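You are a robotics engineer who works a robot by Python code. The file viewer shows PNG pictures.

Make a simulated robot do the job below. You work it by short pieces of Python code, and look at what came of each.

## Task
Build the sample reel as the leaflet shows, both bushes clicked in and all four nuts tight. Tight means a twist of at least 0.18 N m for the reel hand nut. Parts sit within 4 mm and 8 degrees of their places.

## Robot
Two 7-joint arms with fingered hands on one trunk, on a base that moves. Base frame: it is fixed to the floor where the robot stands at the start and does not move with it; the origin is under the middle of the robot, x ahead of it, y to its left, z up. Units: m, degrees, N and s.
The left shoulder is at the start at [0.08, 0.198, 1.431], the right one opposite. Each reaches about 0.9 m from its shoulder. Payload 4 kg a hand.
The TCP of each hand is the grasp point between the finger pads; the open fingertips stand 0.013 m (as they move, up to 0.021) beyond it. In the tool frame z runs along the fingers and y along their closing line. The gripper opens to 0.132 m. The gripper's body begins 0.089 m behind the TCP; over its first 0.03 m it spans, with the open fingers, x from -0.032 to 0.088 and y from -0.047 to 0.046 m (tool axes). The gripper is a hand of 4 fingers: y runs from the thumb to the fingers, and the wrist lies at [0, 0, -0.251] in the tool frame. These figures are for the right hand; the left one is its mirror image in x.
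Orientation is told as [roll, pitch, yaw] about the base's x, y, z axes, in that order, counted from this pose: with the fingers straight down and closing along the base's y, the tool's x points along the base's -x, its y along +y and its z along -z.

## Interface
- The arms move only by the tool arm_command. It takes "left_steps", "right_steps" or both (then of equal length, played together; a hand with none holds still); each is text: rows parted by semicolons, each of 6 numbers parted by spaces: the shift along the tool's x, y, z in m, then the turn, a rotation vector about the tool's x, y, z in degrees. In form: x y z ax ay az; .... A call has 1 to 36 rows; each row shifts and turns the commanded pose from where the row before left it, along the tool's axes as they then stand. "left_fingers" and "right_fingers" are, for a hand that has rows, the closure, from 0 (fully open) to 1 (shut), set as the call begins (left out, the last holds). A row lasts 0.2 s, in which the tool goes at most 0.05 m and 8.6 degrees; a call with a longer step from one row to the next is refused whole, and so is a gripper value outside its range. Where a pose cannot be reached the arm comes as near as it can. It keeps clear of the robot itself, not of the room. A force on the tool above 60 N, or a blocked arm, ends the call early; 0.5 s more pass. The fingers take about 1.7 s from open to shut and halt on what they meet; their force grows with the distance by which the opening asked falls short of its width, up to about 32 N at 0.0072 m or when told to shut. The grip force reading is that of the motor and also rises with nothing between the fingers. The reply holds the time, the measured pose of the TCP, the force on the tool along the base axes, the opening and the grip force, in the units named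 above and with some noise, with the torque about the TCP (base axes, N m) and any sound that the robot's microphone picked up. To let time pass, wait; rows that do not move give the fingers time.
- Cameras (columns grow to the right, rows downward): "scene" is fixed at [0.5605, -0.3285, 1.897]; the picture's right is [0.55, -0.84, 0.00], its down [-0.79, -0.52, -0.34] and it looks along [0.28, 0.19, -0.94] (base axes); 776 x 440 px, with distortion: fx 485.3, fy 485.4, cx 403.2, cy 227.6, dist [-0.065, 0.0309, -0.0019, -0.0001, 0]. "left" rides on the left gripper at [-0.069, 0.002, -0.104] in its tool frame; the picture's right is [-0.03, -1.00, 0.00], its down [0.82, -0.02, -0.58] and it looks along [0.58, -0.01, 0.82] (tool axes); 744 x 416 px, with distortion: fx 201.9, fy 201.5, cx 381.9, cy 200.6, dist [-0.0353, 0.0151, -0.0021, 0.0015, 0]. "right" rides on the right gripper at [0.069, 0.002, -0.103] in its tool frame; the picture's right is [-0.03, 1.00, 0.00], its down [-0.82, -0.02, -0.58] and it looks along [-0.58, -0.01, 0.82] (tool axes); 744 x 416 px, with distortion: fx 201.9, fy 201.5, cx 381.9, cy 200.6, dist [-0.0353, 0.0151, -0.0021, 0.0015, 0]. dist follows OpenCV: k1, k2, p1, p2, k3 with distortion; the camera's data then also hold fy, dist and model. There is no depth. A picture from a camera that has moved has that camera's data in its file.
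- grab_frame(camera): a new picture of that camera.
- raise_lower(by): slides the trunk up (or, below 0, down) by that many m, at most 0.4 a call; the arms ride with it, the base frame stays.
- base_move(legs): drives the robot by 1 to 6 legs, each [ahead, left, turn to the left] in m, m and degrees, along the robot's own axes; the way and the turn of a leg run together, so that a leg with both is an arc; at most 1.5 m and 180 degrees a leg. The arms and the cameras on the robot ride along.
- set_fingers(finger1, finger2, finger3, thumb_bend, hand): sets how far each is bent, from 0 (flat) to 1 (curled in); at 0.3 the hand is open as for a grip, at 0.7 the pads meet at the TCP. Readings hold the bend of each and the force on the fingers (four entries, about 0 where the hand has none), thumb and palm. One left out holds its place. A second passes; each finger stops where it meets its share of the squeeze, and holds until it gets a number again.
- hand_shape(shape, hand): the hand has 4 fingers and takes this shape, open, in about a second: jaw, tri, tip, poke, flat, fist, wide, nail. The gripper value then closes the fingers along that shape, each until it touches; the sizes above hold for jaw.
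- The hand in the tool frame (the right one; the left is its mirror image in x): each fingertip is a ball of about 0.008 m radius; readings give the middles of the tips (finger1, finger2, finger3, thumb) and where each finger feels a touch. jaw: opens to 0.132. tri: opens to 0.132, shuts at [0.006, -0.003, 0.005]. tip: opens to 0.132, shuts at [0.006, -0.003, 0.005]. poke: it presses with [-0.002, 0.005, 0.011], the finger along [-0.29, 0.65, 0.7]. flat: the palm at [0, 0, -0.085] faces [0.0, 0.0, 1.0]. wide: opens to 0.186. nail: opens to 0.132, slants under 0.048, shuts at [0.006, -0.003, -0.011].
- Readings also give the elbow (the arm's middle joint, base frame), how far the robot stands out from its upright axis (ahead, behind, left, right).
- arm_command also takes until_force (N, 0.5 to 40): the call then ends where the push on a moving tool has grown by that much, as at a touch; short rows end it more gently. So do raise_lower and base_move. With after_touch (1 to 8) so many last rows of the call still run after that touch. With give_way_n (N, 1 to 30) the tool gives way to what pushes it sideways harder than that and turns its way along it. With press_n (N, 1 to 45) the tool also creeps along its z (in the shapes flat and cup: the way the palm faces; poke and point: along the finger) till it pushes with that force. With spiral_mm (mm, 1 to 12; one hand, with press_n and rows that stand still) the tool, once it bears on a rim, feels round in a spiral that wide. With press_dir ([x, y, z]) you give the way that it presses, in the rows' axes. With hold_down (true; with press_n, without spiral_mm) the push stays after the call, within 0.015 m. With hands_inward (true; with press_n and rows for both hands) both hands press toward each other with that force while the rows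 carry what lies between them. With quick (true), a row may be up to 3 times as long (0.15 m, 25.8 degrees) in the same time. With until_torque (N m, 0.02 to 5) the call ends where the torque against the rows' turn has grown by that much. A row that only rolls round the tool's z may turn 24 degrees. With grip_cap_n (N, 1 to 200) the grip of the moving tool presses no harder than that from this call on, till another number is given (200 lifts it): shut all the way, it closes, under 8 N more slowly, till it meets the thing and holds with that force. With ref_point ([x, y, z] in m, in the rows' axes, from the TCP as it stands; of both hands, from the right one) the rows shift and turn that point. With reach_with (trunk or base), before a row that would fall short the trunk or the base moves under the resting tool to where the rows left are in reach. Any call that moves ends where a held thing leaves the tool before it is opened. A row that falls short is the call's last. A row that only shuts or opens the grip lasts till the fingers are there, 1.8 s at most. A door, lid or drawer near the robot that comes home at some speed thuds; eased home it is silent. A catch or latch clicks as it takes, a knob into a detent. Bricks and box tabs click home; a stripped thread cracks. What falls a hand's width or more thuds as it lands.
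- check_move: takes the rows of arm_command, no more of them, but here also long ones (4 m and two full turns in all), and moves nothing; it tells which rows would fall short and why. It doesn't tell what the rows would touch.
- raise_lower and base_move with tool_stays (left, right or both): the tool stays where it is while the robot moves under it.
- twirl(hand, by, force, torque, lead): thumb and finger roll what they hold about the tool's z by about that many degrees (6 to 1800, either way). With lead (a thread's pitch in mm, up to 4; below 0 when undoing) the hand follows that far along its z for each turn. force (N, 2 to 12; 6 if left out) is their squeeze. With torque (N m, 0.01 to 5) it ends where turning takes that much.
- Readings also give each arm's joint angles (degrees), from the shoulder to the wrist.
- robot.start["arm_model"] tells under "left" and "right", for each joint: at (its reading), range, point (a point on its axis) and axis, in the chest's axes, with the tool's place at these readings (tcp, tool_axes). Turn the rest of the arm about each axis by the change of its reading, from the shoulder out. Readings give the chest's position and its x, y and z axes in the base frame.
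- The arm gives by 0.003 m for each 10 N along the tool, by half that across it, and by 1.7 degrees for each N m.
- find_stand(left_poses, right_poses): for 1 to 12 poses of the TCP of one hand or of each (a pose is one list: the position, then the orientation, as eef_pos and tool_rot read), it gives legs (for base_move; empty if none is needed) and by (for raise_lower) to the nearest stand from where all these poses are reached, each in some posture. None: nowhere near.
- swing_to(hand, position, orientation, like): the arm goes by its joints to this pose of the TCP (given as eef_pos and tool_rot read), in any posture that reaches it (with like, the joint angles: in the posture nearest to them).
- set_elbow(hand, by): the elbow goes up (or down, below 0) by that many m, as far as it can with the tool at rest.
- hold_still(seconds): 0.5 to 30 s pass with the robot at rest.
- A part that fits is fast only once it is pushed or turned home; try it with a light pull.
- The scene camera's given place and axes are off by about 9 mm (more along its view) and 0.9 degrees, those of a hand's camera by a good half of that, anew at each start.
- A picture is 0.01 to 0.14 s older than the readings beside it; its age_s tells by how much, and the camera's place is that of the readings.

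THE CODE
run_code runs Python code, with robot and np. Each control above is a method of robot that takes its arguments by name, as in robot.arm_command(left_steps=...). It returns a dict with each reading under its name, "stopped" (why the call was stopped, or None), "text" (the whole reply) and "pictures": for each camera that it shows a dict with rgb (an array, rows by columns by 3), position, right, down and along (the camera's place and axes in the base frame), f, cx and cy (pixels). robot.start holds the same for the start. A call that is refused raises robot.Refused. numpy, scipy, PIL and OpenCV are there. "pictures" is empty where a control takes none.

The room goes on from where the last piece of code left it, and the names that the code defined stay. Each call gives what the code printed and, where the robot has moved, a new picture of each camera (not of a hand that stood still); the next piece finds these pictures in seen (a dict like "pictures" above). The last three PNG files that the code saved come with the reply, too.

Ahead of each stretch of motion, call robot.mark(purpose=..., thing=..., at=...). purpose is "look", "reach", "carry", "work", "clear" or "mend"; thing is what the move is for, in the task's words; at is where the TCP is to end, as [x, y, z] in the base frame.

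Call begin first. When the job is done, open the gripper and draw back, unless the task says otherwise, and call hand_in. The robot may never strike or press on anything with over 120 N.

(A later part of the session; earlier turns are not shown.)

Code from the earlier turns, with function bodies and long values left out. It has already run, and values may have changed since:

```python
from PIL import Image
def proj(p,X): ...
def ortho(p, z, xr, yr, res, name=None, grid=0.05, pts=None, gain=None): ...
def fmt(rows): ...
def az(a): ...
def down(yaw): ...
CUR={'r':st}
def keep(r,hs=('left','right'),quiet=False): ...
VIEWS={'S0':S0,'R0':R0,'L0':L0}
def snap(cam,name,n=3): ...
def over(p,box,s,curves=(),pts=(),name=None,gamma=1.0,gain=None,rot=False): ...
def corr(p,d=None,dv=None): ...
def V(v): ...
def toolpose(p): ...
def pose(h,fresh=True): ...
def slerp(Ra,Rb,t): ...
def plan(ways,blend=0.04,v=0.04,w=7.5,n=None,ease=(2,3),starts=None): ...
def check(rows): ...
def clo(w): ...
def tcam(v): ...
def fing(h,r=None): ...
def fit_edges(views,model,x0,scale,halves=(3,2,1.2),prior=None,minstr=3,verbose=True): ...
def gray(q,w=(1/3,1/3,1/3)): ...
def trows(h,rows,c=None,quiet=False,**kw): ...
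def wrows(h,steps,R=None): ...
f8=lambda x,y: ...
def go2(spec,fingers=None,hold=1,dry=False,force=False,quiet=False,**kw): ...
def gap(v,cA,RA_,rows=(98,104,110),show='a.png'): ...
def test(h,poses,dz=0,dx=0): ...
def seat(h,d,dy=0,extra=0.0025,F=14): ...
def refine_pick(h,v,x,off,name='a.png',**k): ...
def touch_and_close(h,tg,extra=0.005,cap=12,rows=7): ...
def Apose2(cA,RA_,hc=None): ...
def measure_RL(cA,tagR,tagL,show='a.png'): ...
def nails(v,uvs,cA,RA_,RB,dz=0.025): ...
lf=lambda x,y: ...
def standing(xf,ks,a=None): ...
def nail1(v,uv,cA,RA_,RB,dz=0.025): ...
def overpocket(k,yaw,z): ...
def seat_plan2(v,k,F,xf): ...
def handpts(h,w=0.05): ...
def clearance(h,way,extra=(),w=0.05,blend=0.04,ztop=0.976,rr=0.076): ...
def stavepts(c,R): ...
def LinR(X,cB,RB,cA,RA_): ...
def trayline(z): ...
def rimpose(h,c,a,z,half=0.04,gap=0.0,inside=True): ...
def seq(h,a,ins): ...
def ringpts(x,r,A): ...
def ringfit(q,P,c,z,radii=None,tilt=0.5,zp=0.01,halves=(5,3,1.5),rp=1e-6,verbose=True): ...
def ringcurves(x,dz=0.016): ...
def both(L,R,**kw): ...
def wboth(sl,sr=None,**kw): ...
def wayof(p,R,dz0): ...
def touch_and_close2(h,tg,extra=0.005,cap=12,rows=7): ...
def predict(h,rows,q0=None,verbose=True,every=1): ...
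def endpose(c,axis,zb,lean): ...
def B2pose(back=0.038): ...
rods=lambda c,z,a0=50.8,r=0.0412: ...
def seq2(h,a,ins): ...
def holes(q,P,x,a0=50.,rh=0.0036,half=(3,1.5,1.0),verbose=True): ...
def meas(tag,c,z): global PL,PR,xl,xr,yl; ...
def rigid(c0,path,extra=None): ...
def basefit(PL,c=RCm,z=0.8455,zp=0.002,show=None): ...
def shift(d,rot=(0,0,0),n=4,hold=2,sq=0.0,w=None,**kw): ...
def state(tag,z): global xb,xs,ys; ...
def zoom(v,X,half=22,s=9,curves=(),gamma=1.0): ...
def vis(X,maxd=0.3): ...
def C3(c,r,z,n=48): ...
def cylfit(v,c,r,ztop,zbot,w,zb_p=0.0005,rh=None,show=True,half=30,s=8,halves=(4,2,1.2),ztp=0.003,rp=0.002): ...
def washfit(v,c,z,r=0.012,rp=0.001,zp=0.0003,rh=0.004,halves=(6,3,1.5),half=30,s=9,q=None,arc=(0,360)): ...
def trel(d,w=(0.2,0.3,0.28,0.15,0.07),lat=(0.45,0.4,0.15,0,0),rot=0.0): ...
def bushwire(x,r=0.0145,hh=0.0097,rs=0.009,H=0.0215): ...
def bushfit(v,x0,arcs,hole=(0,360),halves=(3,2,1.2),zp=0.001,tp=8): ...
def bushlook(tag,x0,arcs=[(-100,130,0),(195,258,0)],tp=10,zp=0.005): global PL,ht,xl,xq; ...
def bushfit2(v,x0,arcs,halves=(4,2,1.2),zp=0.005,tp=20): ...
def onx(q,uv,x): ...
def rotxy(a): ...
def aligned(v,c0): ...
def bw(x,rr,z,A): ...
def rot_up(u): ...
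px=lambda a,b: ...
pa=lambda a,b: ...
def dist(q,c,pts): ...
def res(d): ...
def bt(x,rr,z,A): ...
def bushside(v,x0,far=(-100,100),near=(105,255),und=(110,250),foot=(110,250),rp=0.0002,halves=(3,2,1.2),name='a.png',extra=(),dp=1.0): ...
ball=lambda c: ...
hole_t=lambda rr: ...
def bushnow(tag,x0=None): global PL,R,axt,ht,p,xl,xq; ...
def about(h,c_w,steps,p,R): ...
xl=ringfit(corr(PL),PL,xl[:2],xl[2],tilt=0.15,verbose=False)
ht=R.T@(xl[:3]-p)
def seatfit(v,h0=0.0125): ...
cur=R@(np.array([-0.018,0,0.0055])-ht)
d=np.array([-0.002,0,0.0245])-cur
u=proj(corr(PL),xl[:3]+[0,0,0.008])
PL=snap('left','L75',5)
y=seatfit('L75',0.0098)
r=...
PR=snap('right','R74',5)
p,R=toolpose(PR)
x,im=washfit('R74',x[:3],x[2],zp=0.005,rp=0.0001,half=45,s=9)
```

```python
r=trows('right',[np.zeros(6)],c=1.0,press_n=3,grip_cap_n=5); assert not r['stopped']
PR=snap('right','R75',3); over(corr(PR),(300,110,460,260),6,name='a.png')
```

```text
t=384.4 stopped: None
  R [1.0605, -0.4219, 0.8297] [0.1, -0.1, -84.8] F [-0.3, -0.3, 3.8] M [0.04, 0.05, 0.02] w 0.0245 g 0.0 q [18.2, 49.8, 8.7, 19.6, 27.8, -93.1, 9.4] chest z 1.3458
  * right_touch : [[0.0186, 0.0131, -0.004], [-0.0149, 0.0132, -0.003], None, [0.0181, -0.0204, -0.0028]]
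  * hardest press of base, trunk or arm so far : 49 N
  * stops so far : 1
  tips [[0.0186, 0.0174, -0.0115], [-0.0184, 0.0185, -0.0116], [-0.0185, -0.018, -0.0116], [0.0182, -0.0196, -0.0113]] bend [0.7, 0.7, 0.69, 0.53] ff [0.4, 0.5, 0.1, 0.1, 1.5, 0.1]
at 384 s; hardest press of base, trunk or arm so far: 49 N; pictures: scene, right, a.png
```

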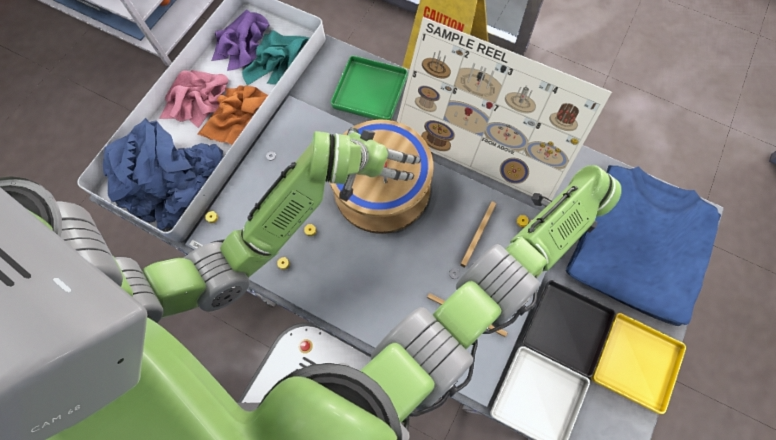

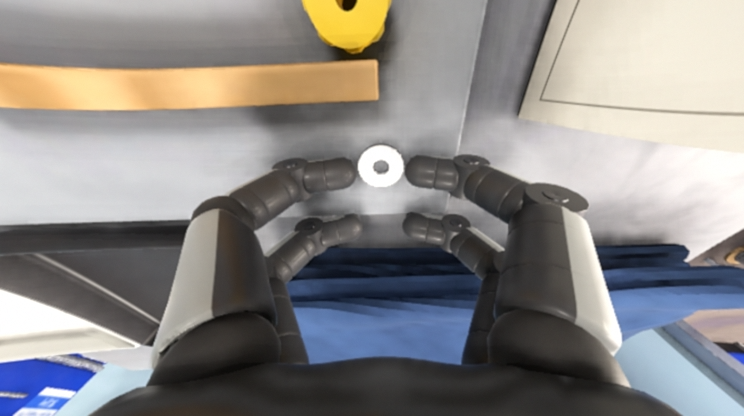

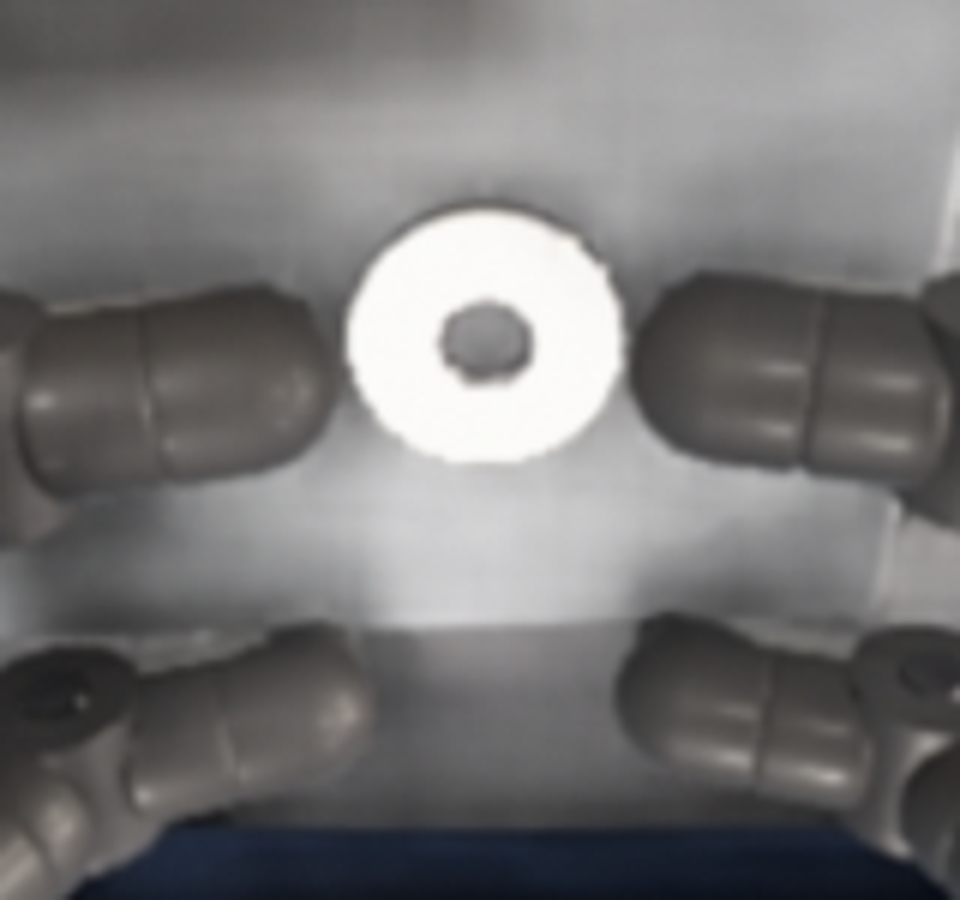

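```python
r=trows('right',[np.zeros(6)]*3,press_n=3); fing('right'); assert not r['stopped']
PR=snap('right','R75',3); over(corr(PR),(300,110,460,260),6,name='a.png')
```

```text
t=385.5 stopped: None
  R [1.0603, -0.4219, 0.8303] [0.1, -0.1, -84.8] F [-0.1, 0.1, 2.9] M [-0.08, 0.02, -0.02] w 0.0104 g 5.2 q [18.2, 49.7, 8.9, 19.6, 27.8, -93.2, 9.5] chest z 1.3458
  * right_mean force : [-0.58, -0.52, 2.93]
  * hardest press of base, trunk or arm so far : 49 N
  * stops so far : 1
  tips [[0.018, 0.0174, -0.0109], [-0.0179, 0.0058, -0.0105], [-0.0174, -0.0088, -0.01], [0.018, -0.0186, -0.0111]] bend [0.7, 0.75, 0.74, 0.52] ff [0.0, 0.0, 0.0, 0.0, 0.1, 0.0]
at 386 s; hardest press of base, trunk or arm so far: 49 N; pictures: scene, right, a.png
```

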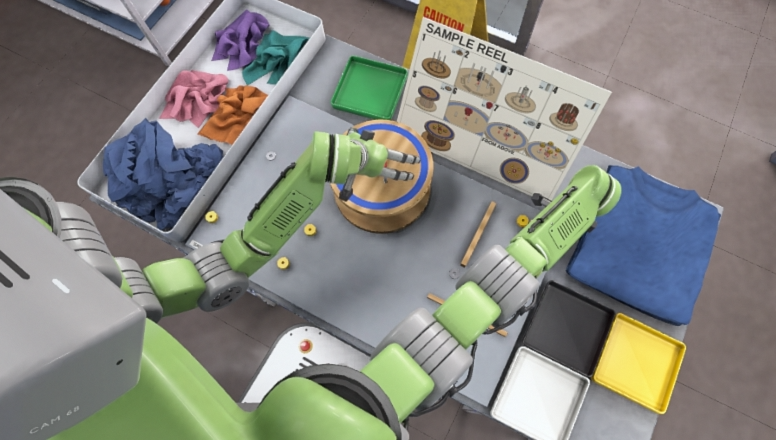

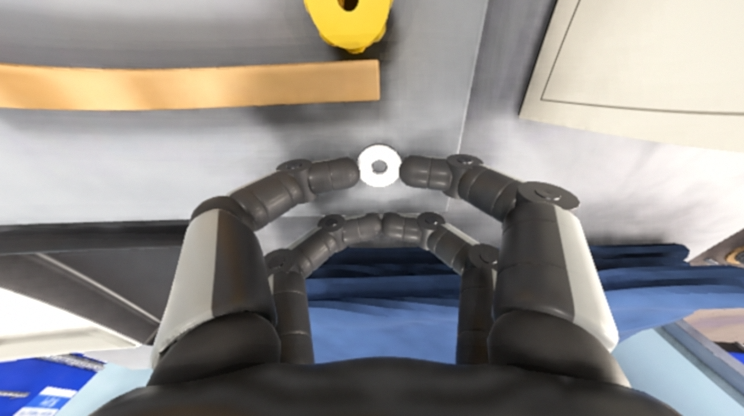

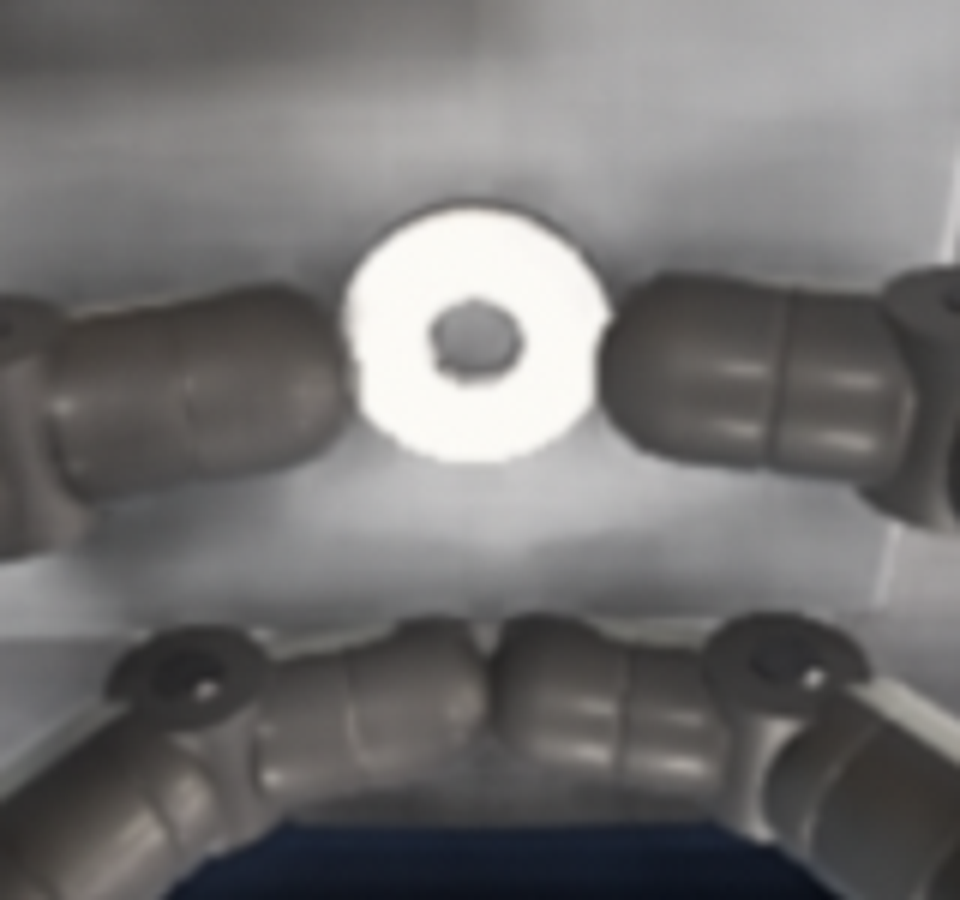

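```python
RC=np.array([0.9385,-0.0194]); ROD={a:np.r_[RC,0.972]+0.0412*az(a) for a in(50.8,140.8,230.8,320.8)}
pR,RR=pose('right'); pL,RL=pose('left')
WT=np.array([0.018,-0.0005,-0.0042]); Rf=down(-60); pf=ROD[320.8]+[0,0,0.012]-Rf@WT
wayR=[(pR+[0,0,0.06],RR),(np.array([1.035,-0.30,0.985]),down(-78)),(pf+[0.005,-0.06,0.022],down(-63)),(pf,Rf)]
WL=np.array([0.858,0.261,0.8332]); RLf=down(268); pLf=WL+[0,0,0.016]-RLf@np.array([0.018,0,-0.0045])
wayL=[(pL+[-0.005,0.01,0.035],slerp(RL,down(200),0.25)),(np.array([0.885,0.17,1.02]),down(245)),(pLf+[0,-0.005,0.07],down(265)),(pLf,RLf)]
spec={'left':dict(way=wayL,blend=0.04),'right':dict(way=wayR,blend=0.05,ease=(4,3))}
rows=go2(spec,dry=True)
print(predict('left',rows['left'],every=4)); print(predict('right',rows['right'],every=4))
print([np.round(r_[:3],3) for r_ in rows['right'][:5]])
print(clearance('left',wayL,w=0.1,rr=0.116,ztop=0.955),clearance('right',wayR,w=0.02,rr=0.116,ztop=0.955,blend=0.05))
q=V('S14'); ortho(q,0.8332,(0.80,0.92),(0.19,0.33),0.0002,name='a.png',grid=0.02,pts=[WL])
```

```text
rows 18 every row is in reach
1 [-25.  -6.  41.  91. 129. 118.  72.] j3 [ 0.062  0.205 -0.167] j4 [ 0.176  0.153 -0.284] wrist dist 0.376 err 0.000
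5 [-15.  -5.  55.  79. 112. 148.  65.] j3 [ 0.064  0.202 -0.167] j4 [ 0.211  0.161 -0.247] wrist dist 0.397 err 0.000
9 [ -2.  -9.  73.  58. 105. 163.  68.] j3 [ 0.052  0.199 -0.166] j4 [ 0.219  0.193 -0.206] wrist dist 0.417 err 0.000
13 [ 11.  -6.  52.  69. 114. 155.  89.] j3 [ 0.062  0.194 -0.167] j4 [ 0.205  0.223 -0.257] wrist dist 0.420 err 0.000
17 [ 14.   1.  29.  76. 131. 134. 110.] j3 [ 0.081  0.199 -0.168] j4 [ 0.193  0.226 -0.296] wrist dist 0.421 err 0.000
(array([0.051, 0.176, 0.376]), array([ 13.795 ,   1.0864,  28.5069,  76.2717, 130.6289, 133.7972, 109.6333]))
1 [ 18.  48.  12.  20.  29. -95.  10.] j3 [ 0.196 -0.236 -0.113] j4 [ 0.351 -0.287 -0.166] wrist dist 0.582 err 0.000
5 [  14.   31.   39.   26.   40. -118.   23.] j3 [ 0.162 -0.219 -0.144] j4 [ 0.327 -0.26  -0.166] wrist dist 0.565 err 0.000
9 [   1.   18.   61.   26.   50. -134.   38.] j3 [ 0.132 -0.198 -0.159] j4 [ 0.303 -0.202 -0.153] wrist dist 0.529 err 0.000
13 [ -15.   16.   65.   25.   51. -135.   43.] j3 [ 0.124 -0.185 -0.161] j4 [ 0.29 -0.14 -0.15] wrist dist 0.522 err 0.000
17 [ -20.   21.   59.   25.   48. -131.   43.] j3 [ 0.134 -0.177 -0.157] j4 [ 0.295 -0.118 -0.153] wrist dist 0.536 err 0.000
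(array([0.121, 0.29 , 0.518]), array([ -20.0829,   20.6399,   58.5792,   24.8121,   47.5172, -130.78  ,   42.5618]))
[array([-0.   ,  0.   , -0.007]), array([-0.   ,  0.   , -0.015]), array([ 0.001, -0.   , -0.022]), array([ 0.014, -0.002, -0.026]), array([ 0.029, -0.003, -0.023])]
(np.float64(0.0047), np.float64(0.8317)) (np.float64(0.0118), np.float64(0.8207))
at 386 s; hardest press of base, trunk or arm so far: 49 N; pictures: scene, a.png
```

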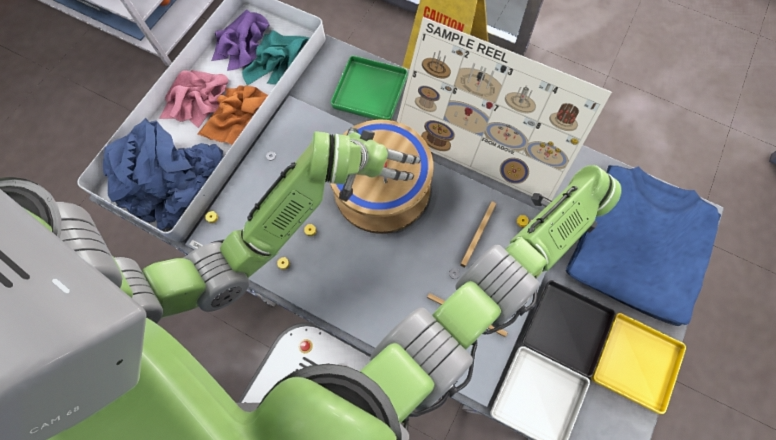

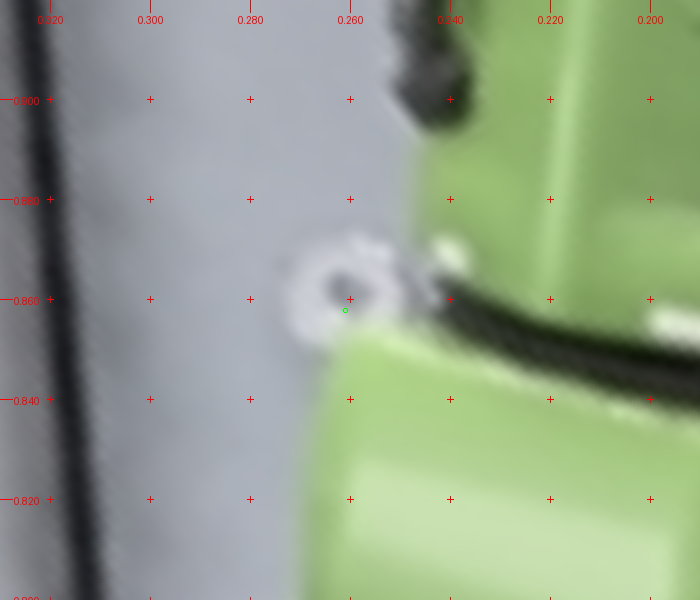

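```python
def run2(rows,fingers=None,dry=False,hold=1,**kw):
    N=max(len(r) for r in rows.values())+hold; rows={h:list(r)+[np.zeros(6)]*(N-len(r)) for h,r in rows.items()}
    t=check(rows)
    for h in rows:
        w_,q_=predict(h,rows[h],verbose=False); 
        if dry: print(h,w_,np.round(q_))
        assert dry or (w_[0]>-0.01 and w_[2]>0.295),(h,w_)
    if dry or 'fall short' in t:
        print(N,t); assert dry; return rows
    a={h+'_steps':fmt(r) for h,r in rows.items()}
    for h,c in (fingers or {}).items(): a[h+'_fingers']=c
    return keep(robot.arm_command(**a,**kw),hs=tuple(rows))
def path(h,way,start=None,lift=0,**kw):
    s0=start or pose(h); pre=[np.array([0,0,-0.008,0,0,0])]*lift
    s1=(s0[0]-s0[1][:,2]*0.008*lift,s0[1])
    return pre+plan({h:way},starts={h:s1},**kw)[h]
WL=np.array([0.860,0.261,0.8332]); pLf=WL+[0,0,0.016]-RLf@np.array([0.018,0,-0.0045])
wayL[-2:]=[(pLf+[0,-0.005,0.07],down(265)),(pLf,RLf)]
robot.mark(purpose="carry",thing="washer",at=[round(float(v),4) for v in pf])
r=run2({'left':path('left',wayL,blend=0.04),'right':path('right',wayR,lift=2,blend=0.05,ease=(3,3))},fingers={'left':clo(0.034)}); assert not r['stopped']
PR=snap('right','R76',5); PL=snap('left','L76',5); over(corr(PR),(300,90,460,240),6,name='a.png')
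```

```text
t=390.4 stopped: None
  L [0.8619, 0.2403, 0.8448] [0.2, -0.4, -92.2] F [0.1, 1.3, 0.3] M [-0.01, 0.03, 0.0] w 0.034 g 0.1 q [13.7, 3.4, 24.8, 78.9, 129.2, 136.2, 108.0] chest z 1.3419
  R [0.9786, -0.0619, 0.977] [0.1, -0.1, -60.2] F [-0.8, 0.3, 0.6] M [0.01, 0.02, 0.0] w 0.0068 g 2.9 q [-20.1, 19.6, 60.6, 23.6, 47.2, -130.5, 42.6] chest z 1.3419
  * right_touch : [[0.0181, 0.0119, -0.0027], None, None, [0.0189, -0.0105, -0.0029]]
  * hardest press of base, trunk or arm so far : 49 N
  * stops so far : 1
at 390 s; hardest press of base, trunk or arm so far: 49 N; pictures: scene, right, left, a.png
```

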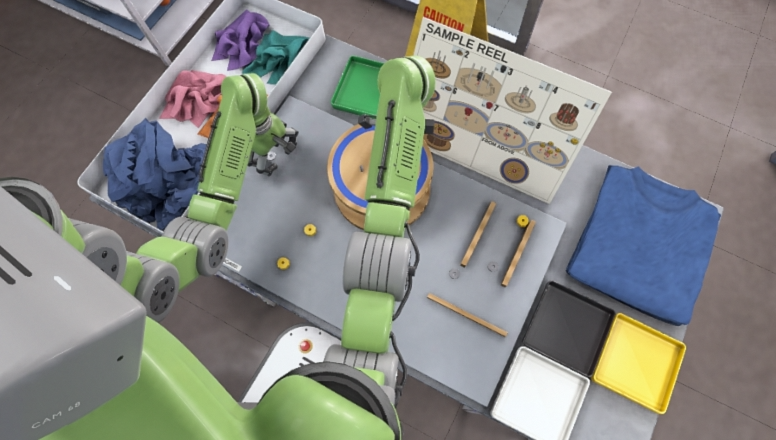

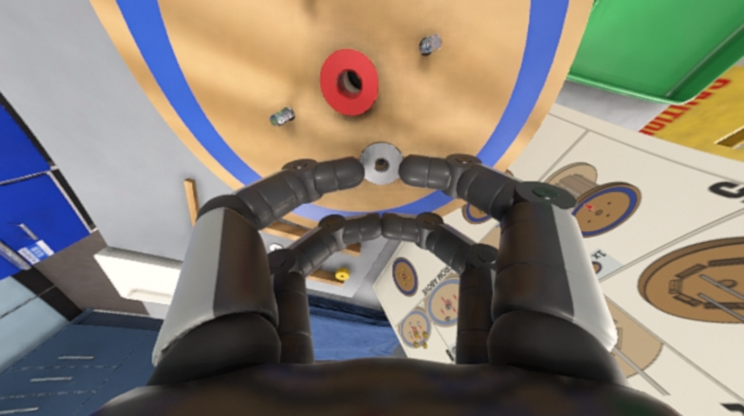

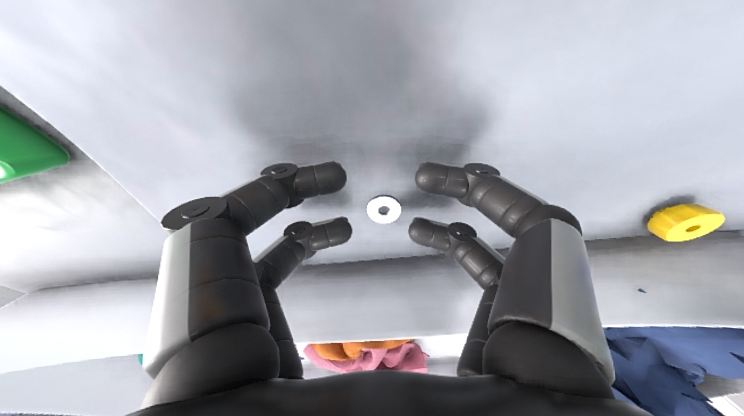

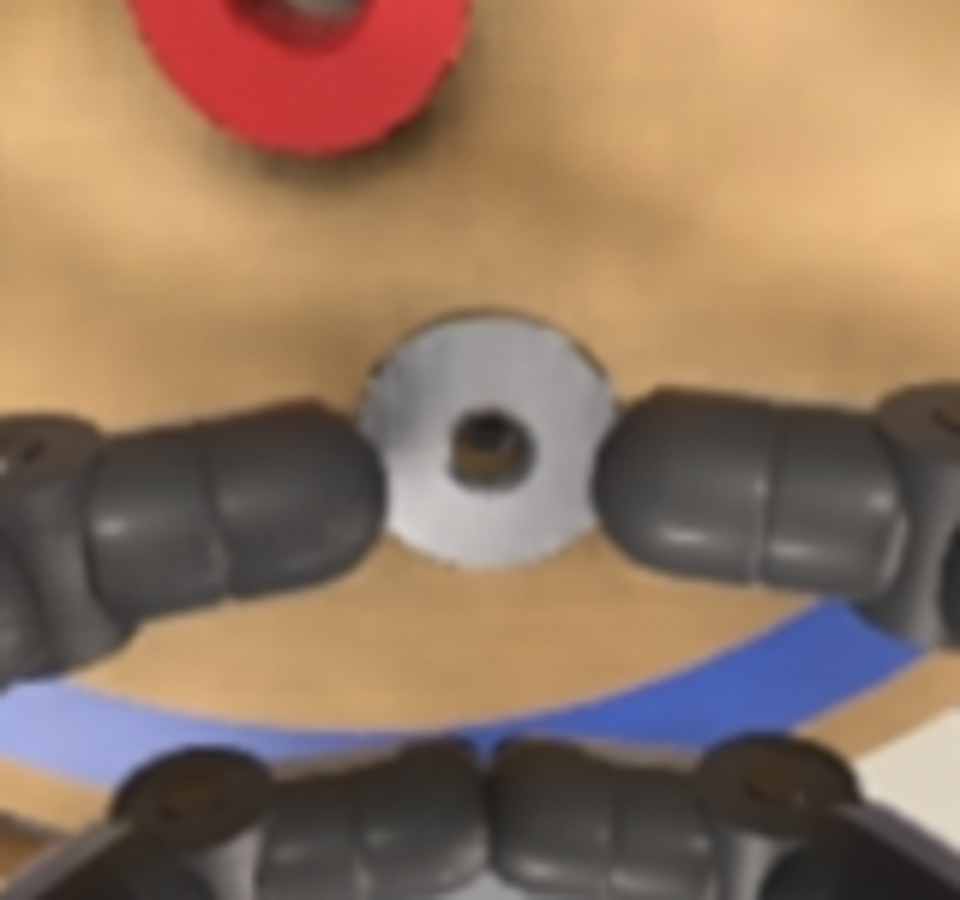

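```python
AL={}
for v in('L62','L63','L73','L75','L65','R76'): AL[v]=aligned(v,xl); print(v,AL[v][1][:5])
def rodwire(t,h=0.018): return [np.array([np.r_[t[:2],z]+rr*az(a) for a in range(0,361,20)]) for rr,z in((0.002,t[2]),(0.003,t[2]-0.002),(0.003,0))]
RODREL={a:np.r_[0,0,0.018]+0.0412*az(a) for a in ROD}
def rodsheet(views,name='a.png',half=17,s=7):
    rows_=[]
    for v in views:
        q=AL[v][0]; rows_.append(np.hstack([np.array(over(q,(int(u[0])-half,int(u[1])-half,int(u[0])+half,int(u[1])+half),s,rodwire(t),gamma=0.8)) for t in RODREL.values() for u in [proj(q,t-[0,0,0.009])]]))
    Image.fromarray(np.vstack(rows_)).save(name)
rodsheet(['L62','L63','R76'],'a.png',s=9); rodsheet(['L73','L75','L65'],'b.png',half=26,s=6)
```

```text
L62 [ 0.9384 -0.0206  0.9524  0.1237  0.2006]
L63 [ 0.9393 -0.0199  0.9518  0.001  -0.0741]
L73 [ 0.9396 -0.0195  0.9527 -0.0853  0.1471]
L75 [ 0.9377 -0.0178  0.9531  0.012   0.1403]
L65 [ 0.9377 -0.019   0.9523 -0.1067  0.2102]
R76 [ 0.9382 -0.0197  0.9543 -0.1195 -0.1598]
at 390 s; hardest press of base, trunk or arm so far: 49 N; pictures: a.png, b.png
```

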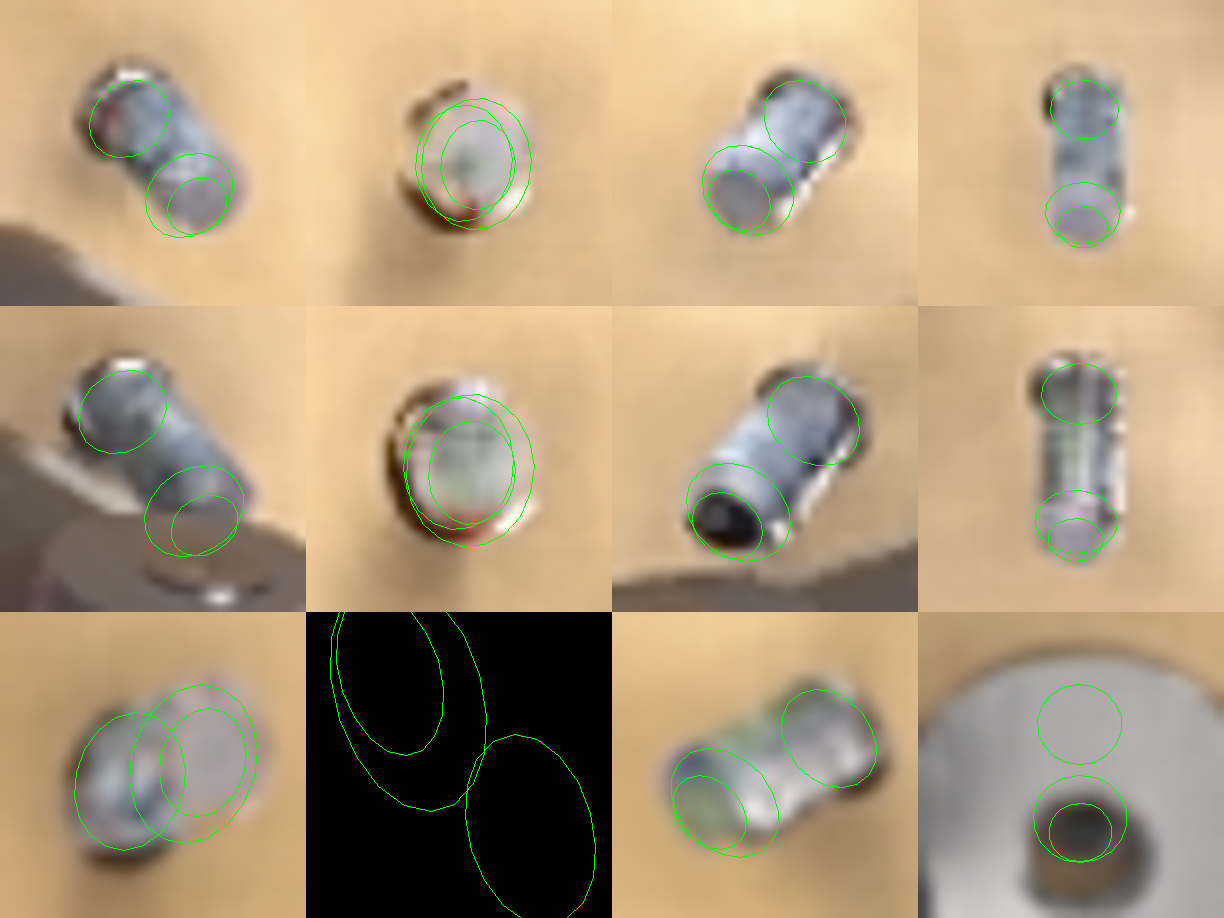

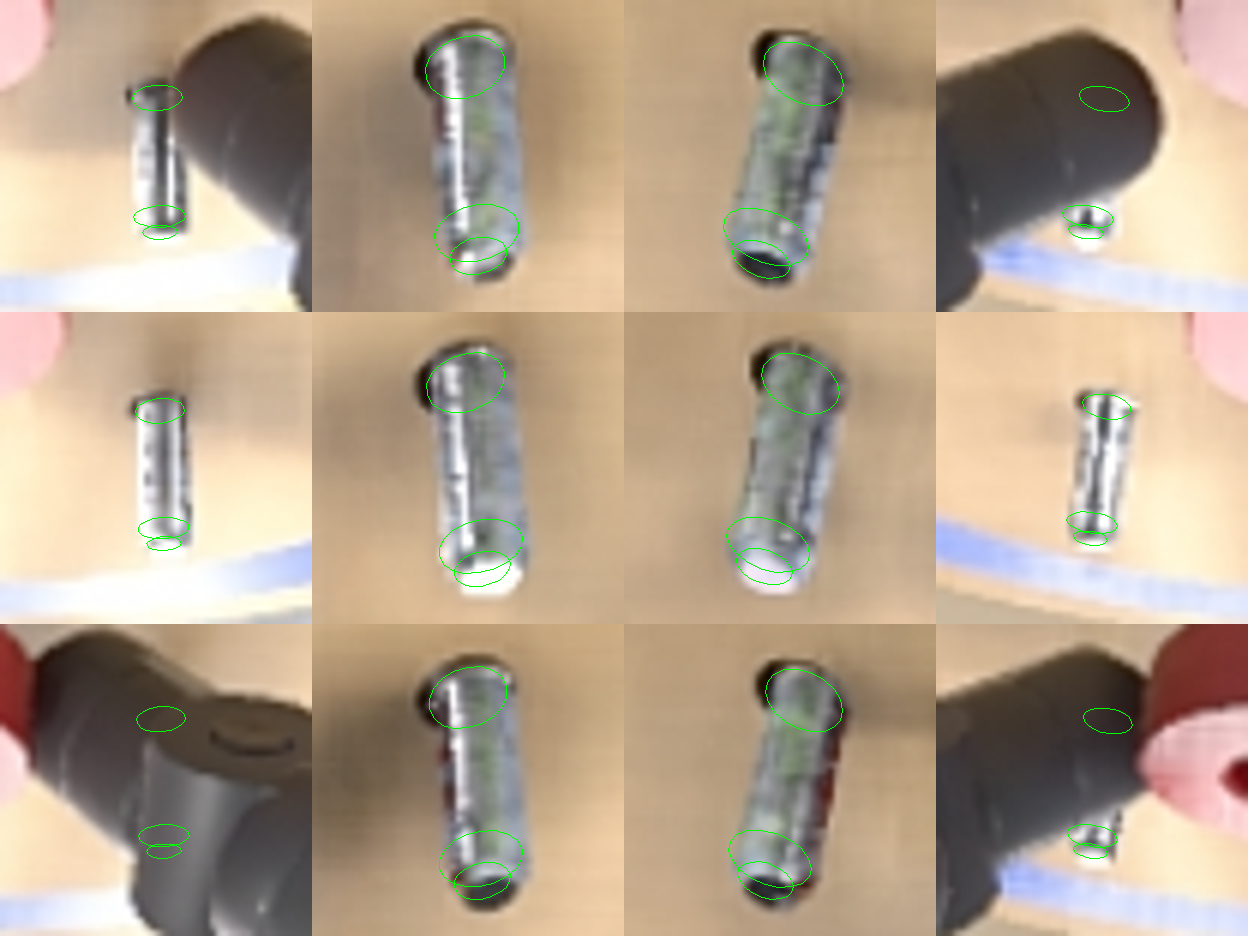

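```python
for a in RODREL: RODREL[a]=np.r_[0.0,0.0003,0.0187]+0.0412*az(a)
def washtool(v,x0,z=None,r=0.012,zp=0.0003,rp=0.001,arcs=None,halves=(6,3,1.5),name='b.png',extra=()):
    qt=tcam(v); P=VIEWS[v]; g=gray(P,(-0.2,0.2,1.0)); arcs=arcs or [(0,360)]
    m=lambda x,vi:[(np.array([x[:3]+x[3]*az(a) for a in np.arange(a0,a1,7.)]),0) for a0,a1 in arcs]+[(C3(x,x[4],x[2],24),0)]
    x=fit_edges([(qt,g)],m,np.r_[x0[:3],r,0.0039],[.001]*5,halves=halves,prior=[.01,.01,zp,rp,.0005])
    u=proj(qt,x[:3]); im=over(qt,(u[0]-36,u[1]-36,u[0]+36,u[1]+36),8,[c for c,s_ in m(x,0)]+list(extra)); im.save(name); return x
def rodtool(v,a):
    global xl
    P=VIEWS[v]; x=ringfit(corr(P),P,xl[:2],xl[2],tilt=0.15,verbose=False); p,R=toolpose(P); return R.T@(x[:3]+RODREL[a]-p),x
wt=washtool('R76',[0.019,0,-0.0043],arcs=[(-55,56),(135,226)],name='a.png'); rt,xr=rodtool('R76',320.8); print('washer',wt,'rod',rt)
p,R=toolpose(VIEWS['L76']); w0=R.T@(WL-p); print(w0)
wl=washtool('L76',w0,zp=0.005,rp=0.0001,name='b.png'); print(wl,p+R@wl[:3])
```

```text
fit [ 0.0188  0.0006 -0.0043  0.0118  0.0039] n 59 med px 0.14
washer [ 0.0188  0.0006 -0.0043  0.0118  0.0039] rod [0.0165 0.0005 0.0041]
[ 0.0199 -0.0017  0.012 ]
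fit [ 0.0195 -0.0026  0.011   0.012   0.004 ] n 82 med px 0.10
[ 0.0195 -0.0026  0.011   0.012   0.004 ] [0.8591 0.2606 0.8342]
at 390 s; hardest press of base, trunk or arm so far: 49 N; pictures: a.png, b.png
```

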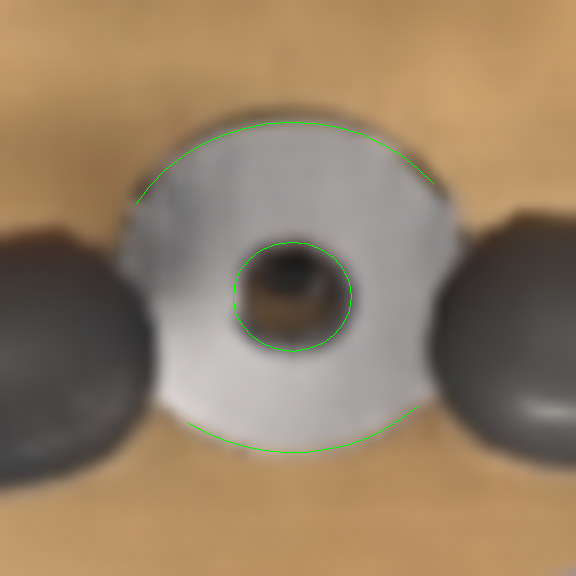

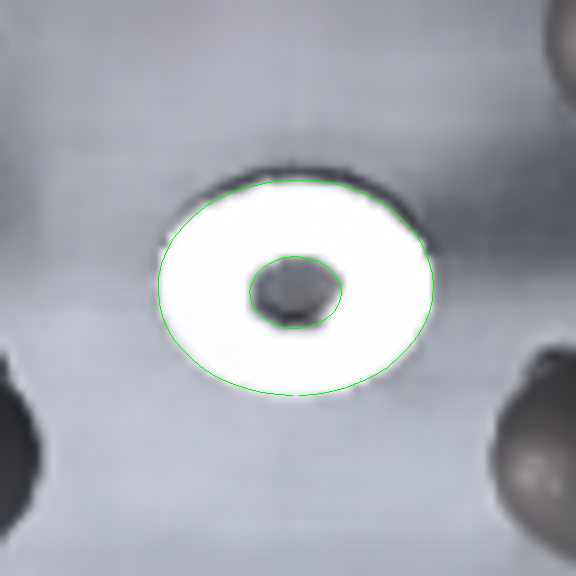

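```python
r=run2({'left':trel([0.0013,-0.0026,0.0125]),'right':trel([-0.0023,-0.0001,0.0085],w=(0.05,0.15,0.35,0.3,0.15),lat=(0.55,0.4,0.05,0,0))},hold=0); assert not r['stopped']
PR=snap('right','R77',5); PL=snap('left','L77',5)
rt,xr=rodtool('R77',320.8); wt=washtool('R77',wt,arcs=[(-55,56),(135,226)],name='a.png',extra=[C3(rt,0.002,rt[2],16)]); print('washer',wt,'rod',rt)
wl=washtool('L77',wl[:3]-[0.0013,-0.0026,0.0125],zp=0.005,rp=0.0001,name='b.png'); print(wl)
```

```text
t=391.7 stopped: None
  L [0.8599, 0.2421, 0.8326] [0.2, -0.4, -92.2] F [0.3, -0.4, 0.1] M [-0.01, -0.01, 0.0] w 0.034 g 0.0 q [13.9, 3.6, 22.8, 78.9, 131.4, 133.0, 110.0] chest z 1.3428
  R [0.9794, -0.0625, 0.971] [0.1, 0.0, -60.2] F [-0.9, 0.5, 2.5] M [0.04, 0.03, 0.04] w 0.007 g 3.3 q [-19.8, 19.9, 59.3, 23.9, 46.5, -129.2, 41.5] chest z 1.3428
  * right_touch : [[0.0185, 0.0122, -0.0036], None, None, [0.0191, -0.0104, -0.0031]]
  * hardest press of base, trunk or arm so far : 49 N
  * stops so far : 1
fit [ 0.0187  0.0006 -0.0043  0.0117  0.0039] n 59 med px 0.12
washer [ 0.0187  0.0006 -0.0043  0.0117  0.0039] rod [ 0.0196 -0.0002 -0.0015]
fit [ 0.0195  0.0002 -0.0001  0.012   0.0041] n 82 med px 0.14
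[ 0.0195  0.0002 -0.0001  0.012   0.0041]
at 392 s; hardest press of base, trunk or arm so far: 49 N; pictures: scene, right, left, a.png, b.png
```

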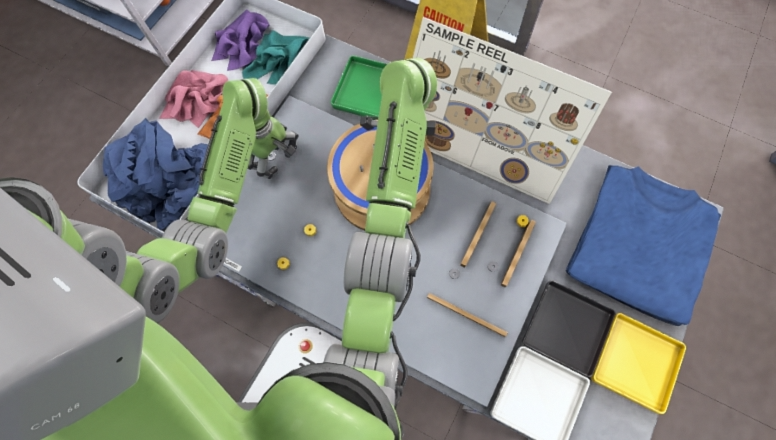

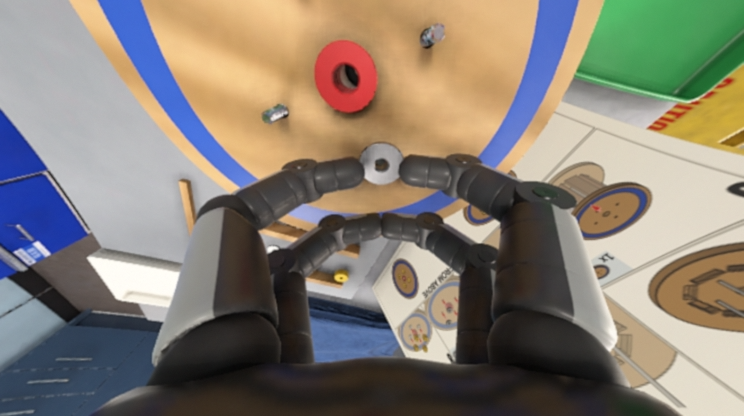

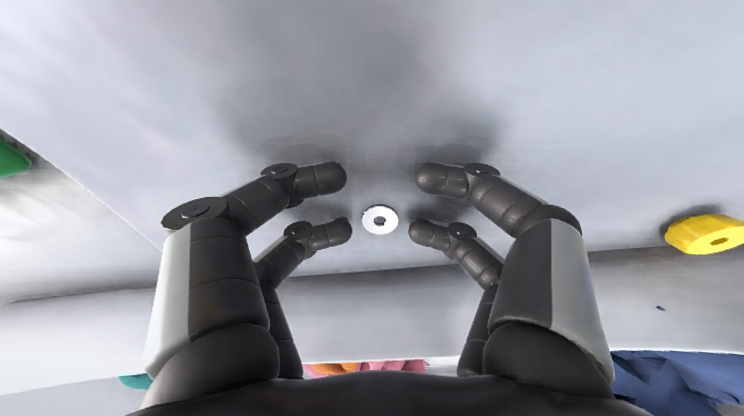

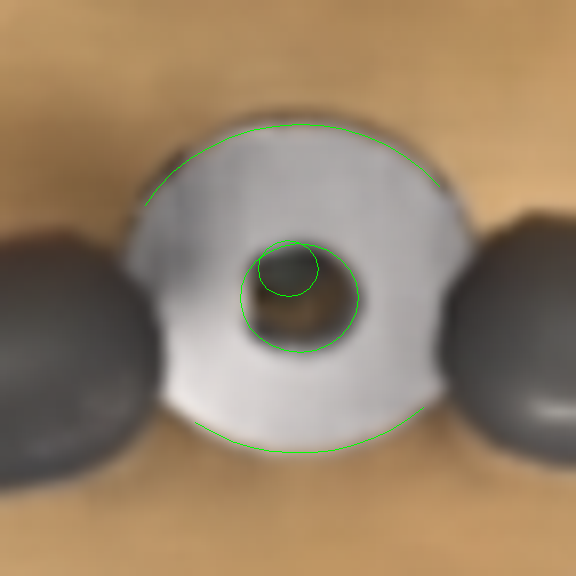

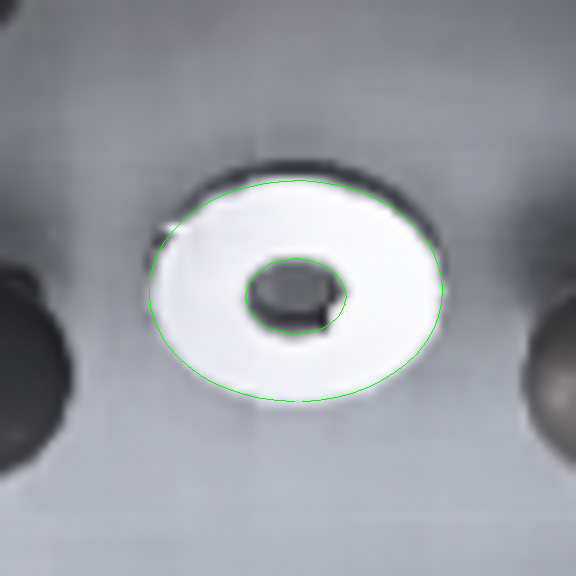

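```python
d=(rt-wt[:3])*[1,1,0]*1.15
r=trows('right',[np.r_[d*0.3+[0,0,-0.0008],0,0,0],np.r_[d*0.35,0,0,0],np.r_[d*0.35,0,0,0]]+[np.zeros(6)]*3); assert not r['stopped']
PR=snap('right','R78',5)
rt,xr=rodtool('R78',320.8); wt=washtool('R78',wt,arcs=[(-55,56),(135,226)],name='a.png',extra=[C3(rt,0.002,rt[2],16)]); print('washer',wt,'rod',rt)
```

```text
t=392.9 stopped: None
  R [0.9804, -0.0612, 0.9698] [0.0, -0.1, -60.2] F [-0.9, 0.0, 0.5] M [0.02, 0.01, 0.01] w 0.0064 g 2.7 q [-19.9, 20.0, 59.2, 23.9, 46.4, -129.2, 41.5] chest z 1.3421
  * right_mean force : [-0.42, -0.29, -0.34]
  * right_touch : [[0.0194, 0.011, -0.0031], None, None, [0.0195, -0.0109, -0.0031]]
  * hardest press of base, trunk or arm so far : 49 N
  * stops so far : 1
fit [ 0.0188  0.0002 -0.0043  0.0115  0.0039] n 59 med px 0.16
washer [ 0.0188  0.0002 -0.0043  0.0115  0.0039] rod [ 0.0191 -0.0003 -0.003 ]
at 393 s; hardest press of base, trunk or arm so far: 49 N; pictures: scene, a.png
```

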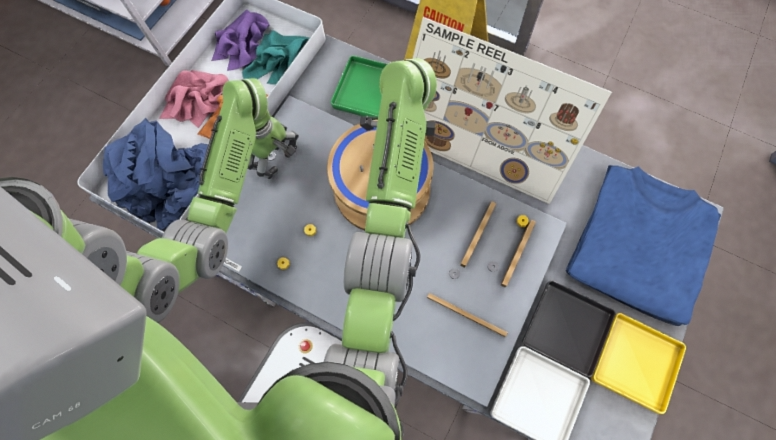

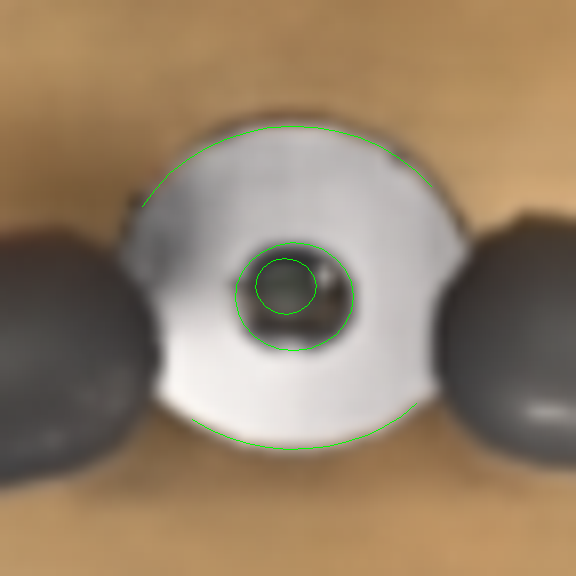

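```python
r=run2({'left':trel([0.0013,0.0002,0.0045]),'right':trel([0.0002,-0.0003,0.0172],w=(0.15,0.25,0.3,0.2,0.1))},hold=0); assert not r['stopped']
PR=snap('right','R79',3); over(corr(PR),(300,90,460,240),5,name='a.png')
robot.mark(purpose="reach",thing="washer",at=[0.860,0.243,0.828])
r=trows('left',[np.zeros(6)]*2,press_n=3); fing('left'); assert not r['stopped']
PL=snap('left','L78',5); wl=washtool('L78',wl[:3]-[0.0013,0.0002,0.0045],zp=0.005,rp=0.0001,name='b.png'); print(wl)
```

```text
t=394.4 stopped: None
  L [0.8594, 0.2442, 0.8286] [0.2, -0.4, -92.2] F [-0.1, -0.5, 1.4] M [0.0, 0.04, -0.01] w 0.034 g 0.0 q [14.1, 4.0, 22.2, 78.5, 132.2, 131.9, 110.5] chest z 1.3412
  R [0.9807, -0.0629, 0.9527] [0.1, 0.0, -60.2] F [-0.3, -0.4, 1.4] M [0.06, 0.08, -0.03] w 0.0065 g 3.3 q [-19.9, 19.6, 57.0, 24.8, 44.7, -126.4, 39.8] chest z 1.3412
  * left_touch : [[-0.0144, 0.0195, -0.0028], [0.0236, 0.02, -0.0031], [0.0222, -0.0211, -0.0022], [-0.0178, -0.0239, -0.0025]]
  * right_touch : [[0.0188, 0.0112, -0.0029], None, None, [0.0186, -0.0117, -0.0035]]
  * hardest press of base, trunk or arm so far : 49 N
  * stops so far : 1
t=395.0 stopped: None
  L [0.8593, 0.2442, 0.8287] [0.2, -0.3, -92.2] F [0.1, 0.6, 2.9] M [0.04, 0.0, -0.02] w 0.034 g 0.1 q [14.1, 4.0, 22.2, 78.5, 132.1, 132.0, 110.5] chest z 1.3411
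  * left_mean force : [-0.05, 0.3, 2.57]
  * left_touch : [None, None, [0.0199, -0.0205, -0.0032], None]
  * hardest press of base, trunk or arm so far : 49 N
  * stops so far : 1
  tips [[-0.0187, 0.0253, -0.0105], [0.018, 0.0249, -0.0113], [0.0185, -0.0255, -0.0115], [-0.019, -0.0248, -0.0107]] bend [0.64, 0.65, 0.64, 0.49] ff [0.2, 0.1, 2.2, 0.0, 0.1, 0.0]
fit [ 0.0172  0.0001 -0.0048  0.012   0.004 ] n 82 med px 0.14
[ 0.0172  0.0001 -0.0048  0.012   0.004 ]
at 395 s; hardest press of base, trunk or arm so far: 49 N; pictures: scene, right, left, a.png, b.png
```

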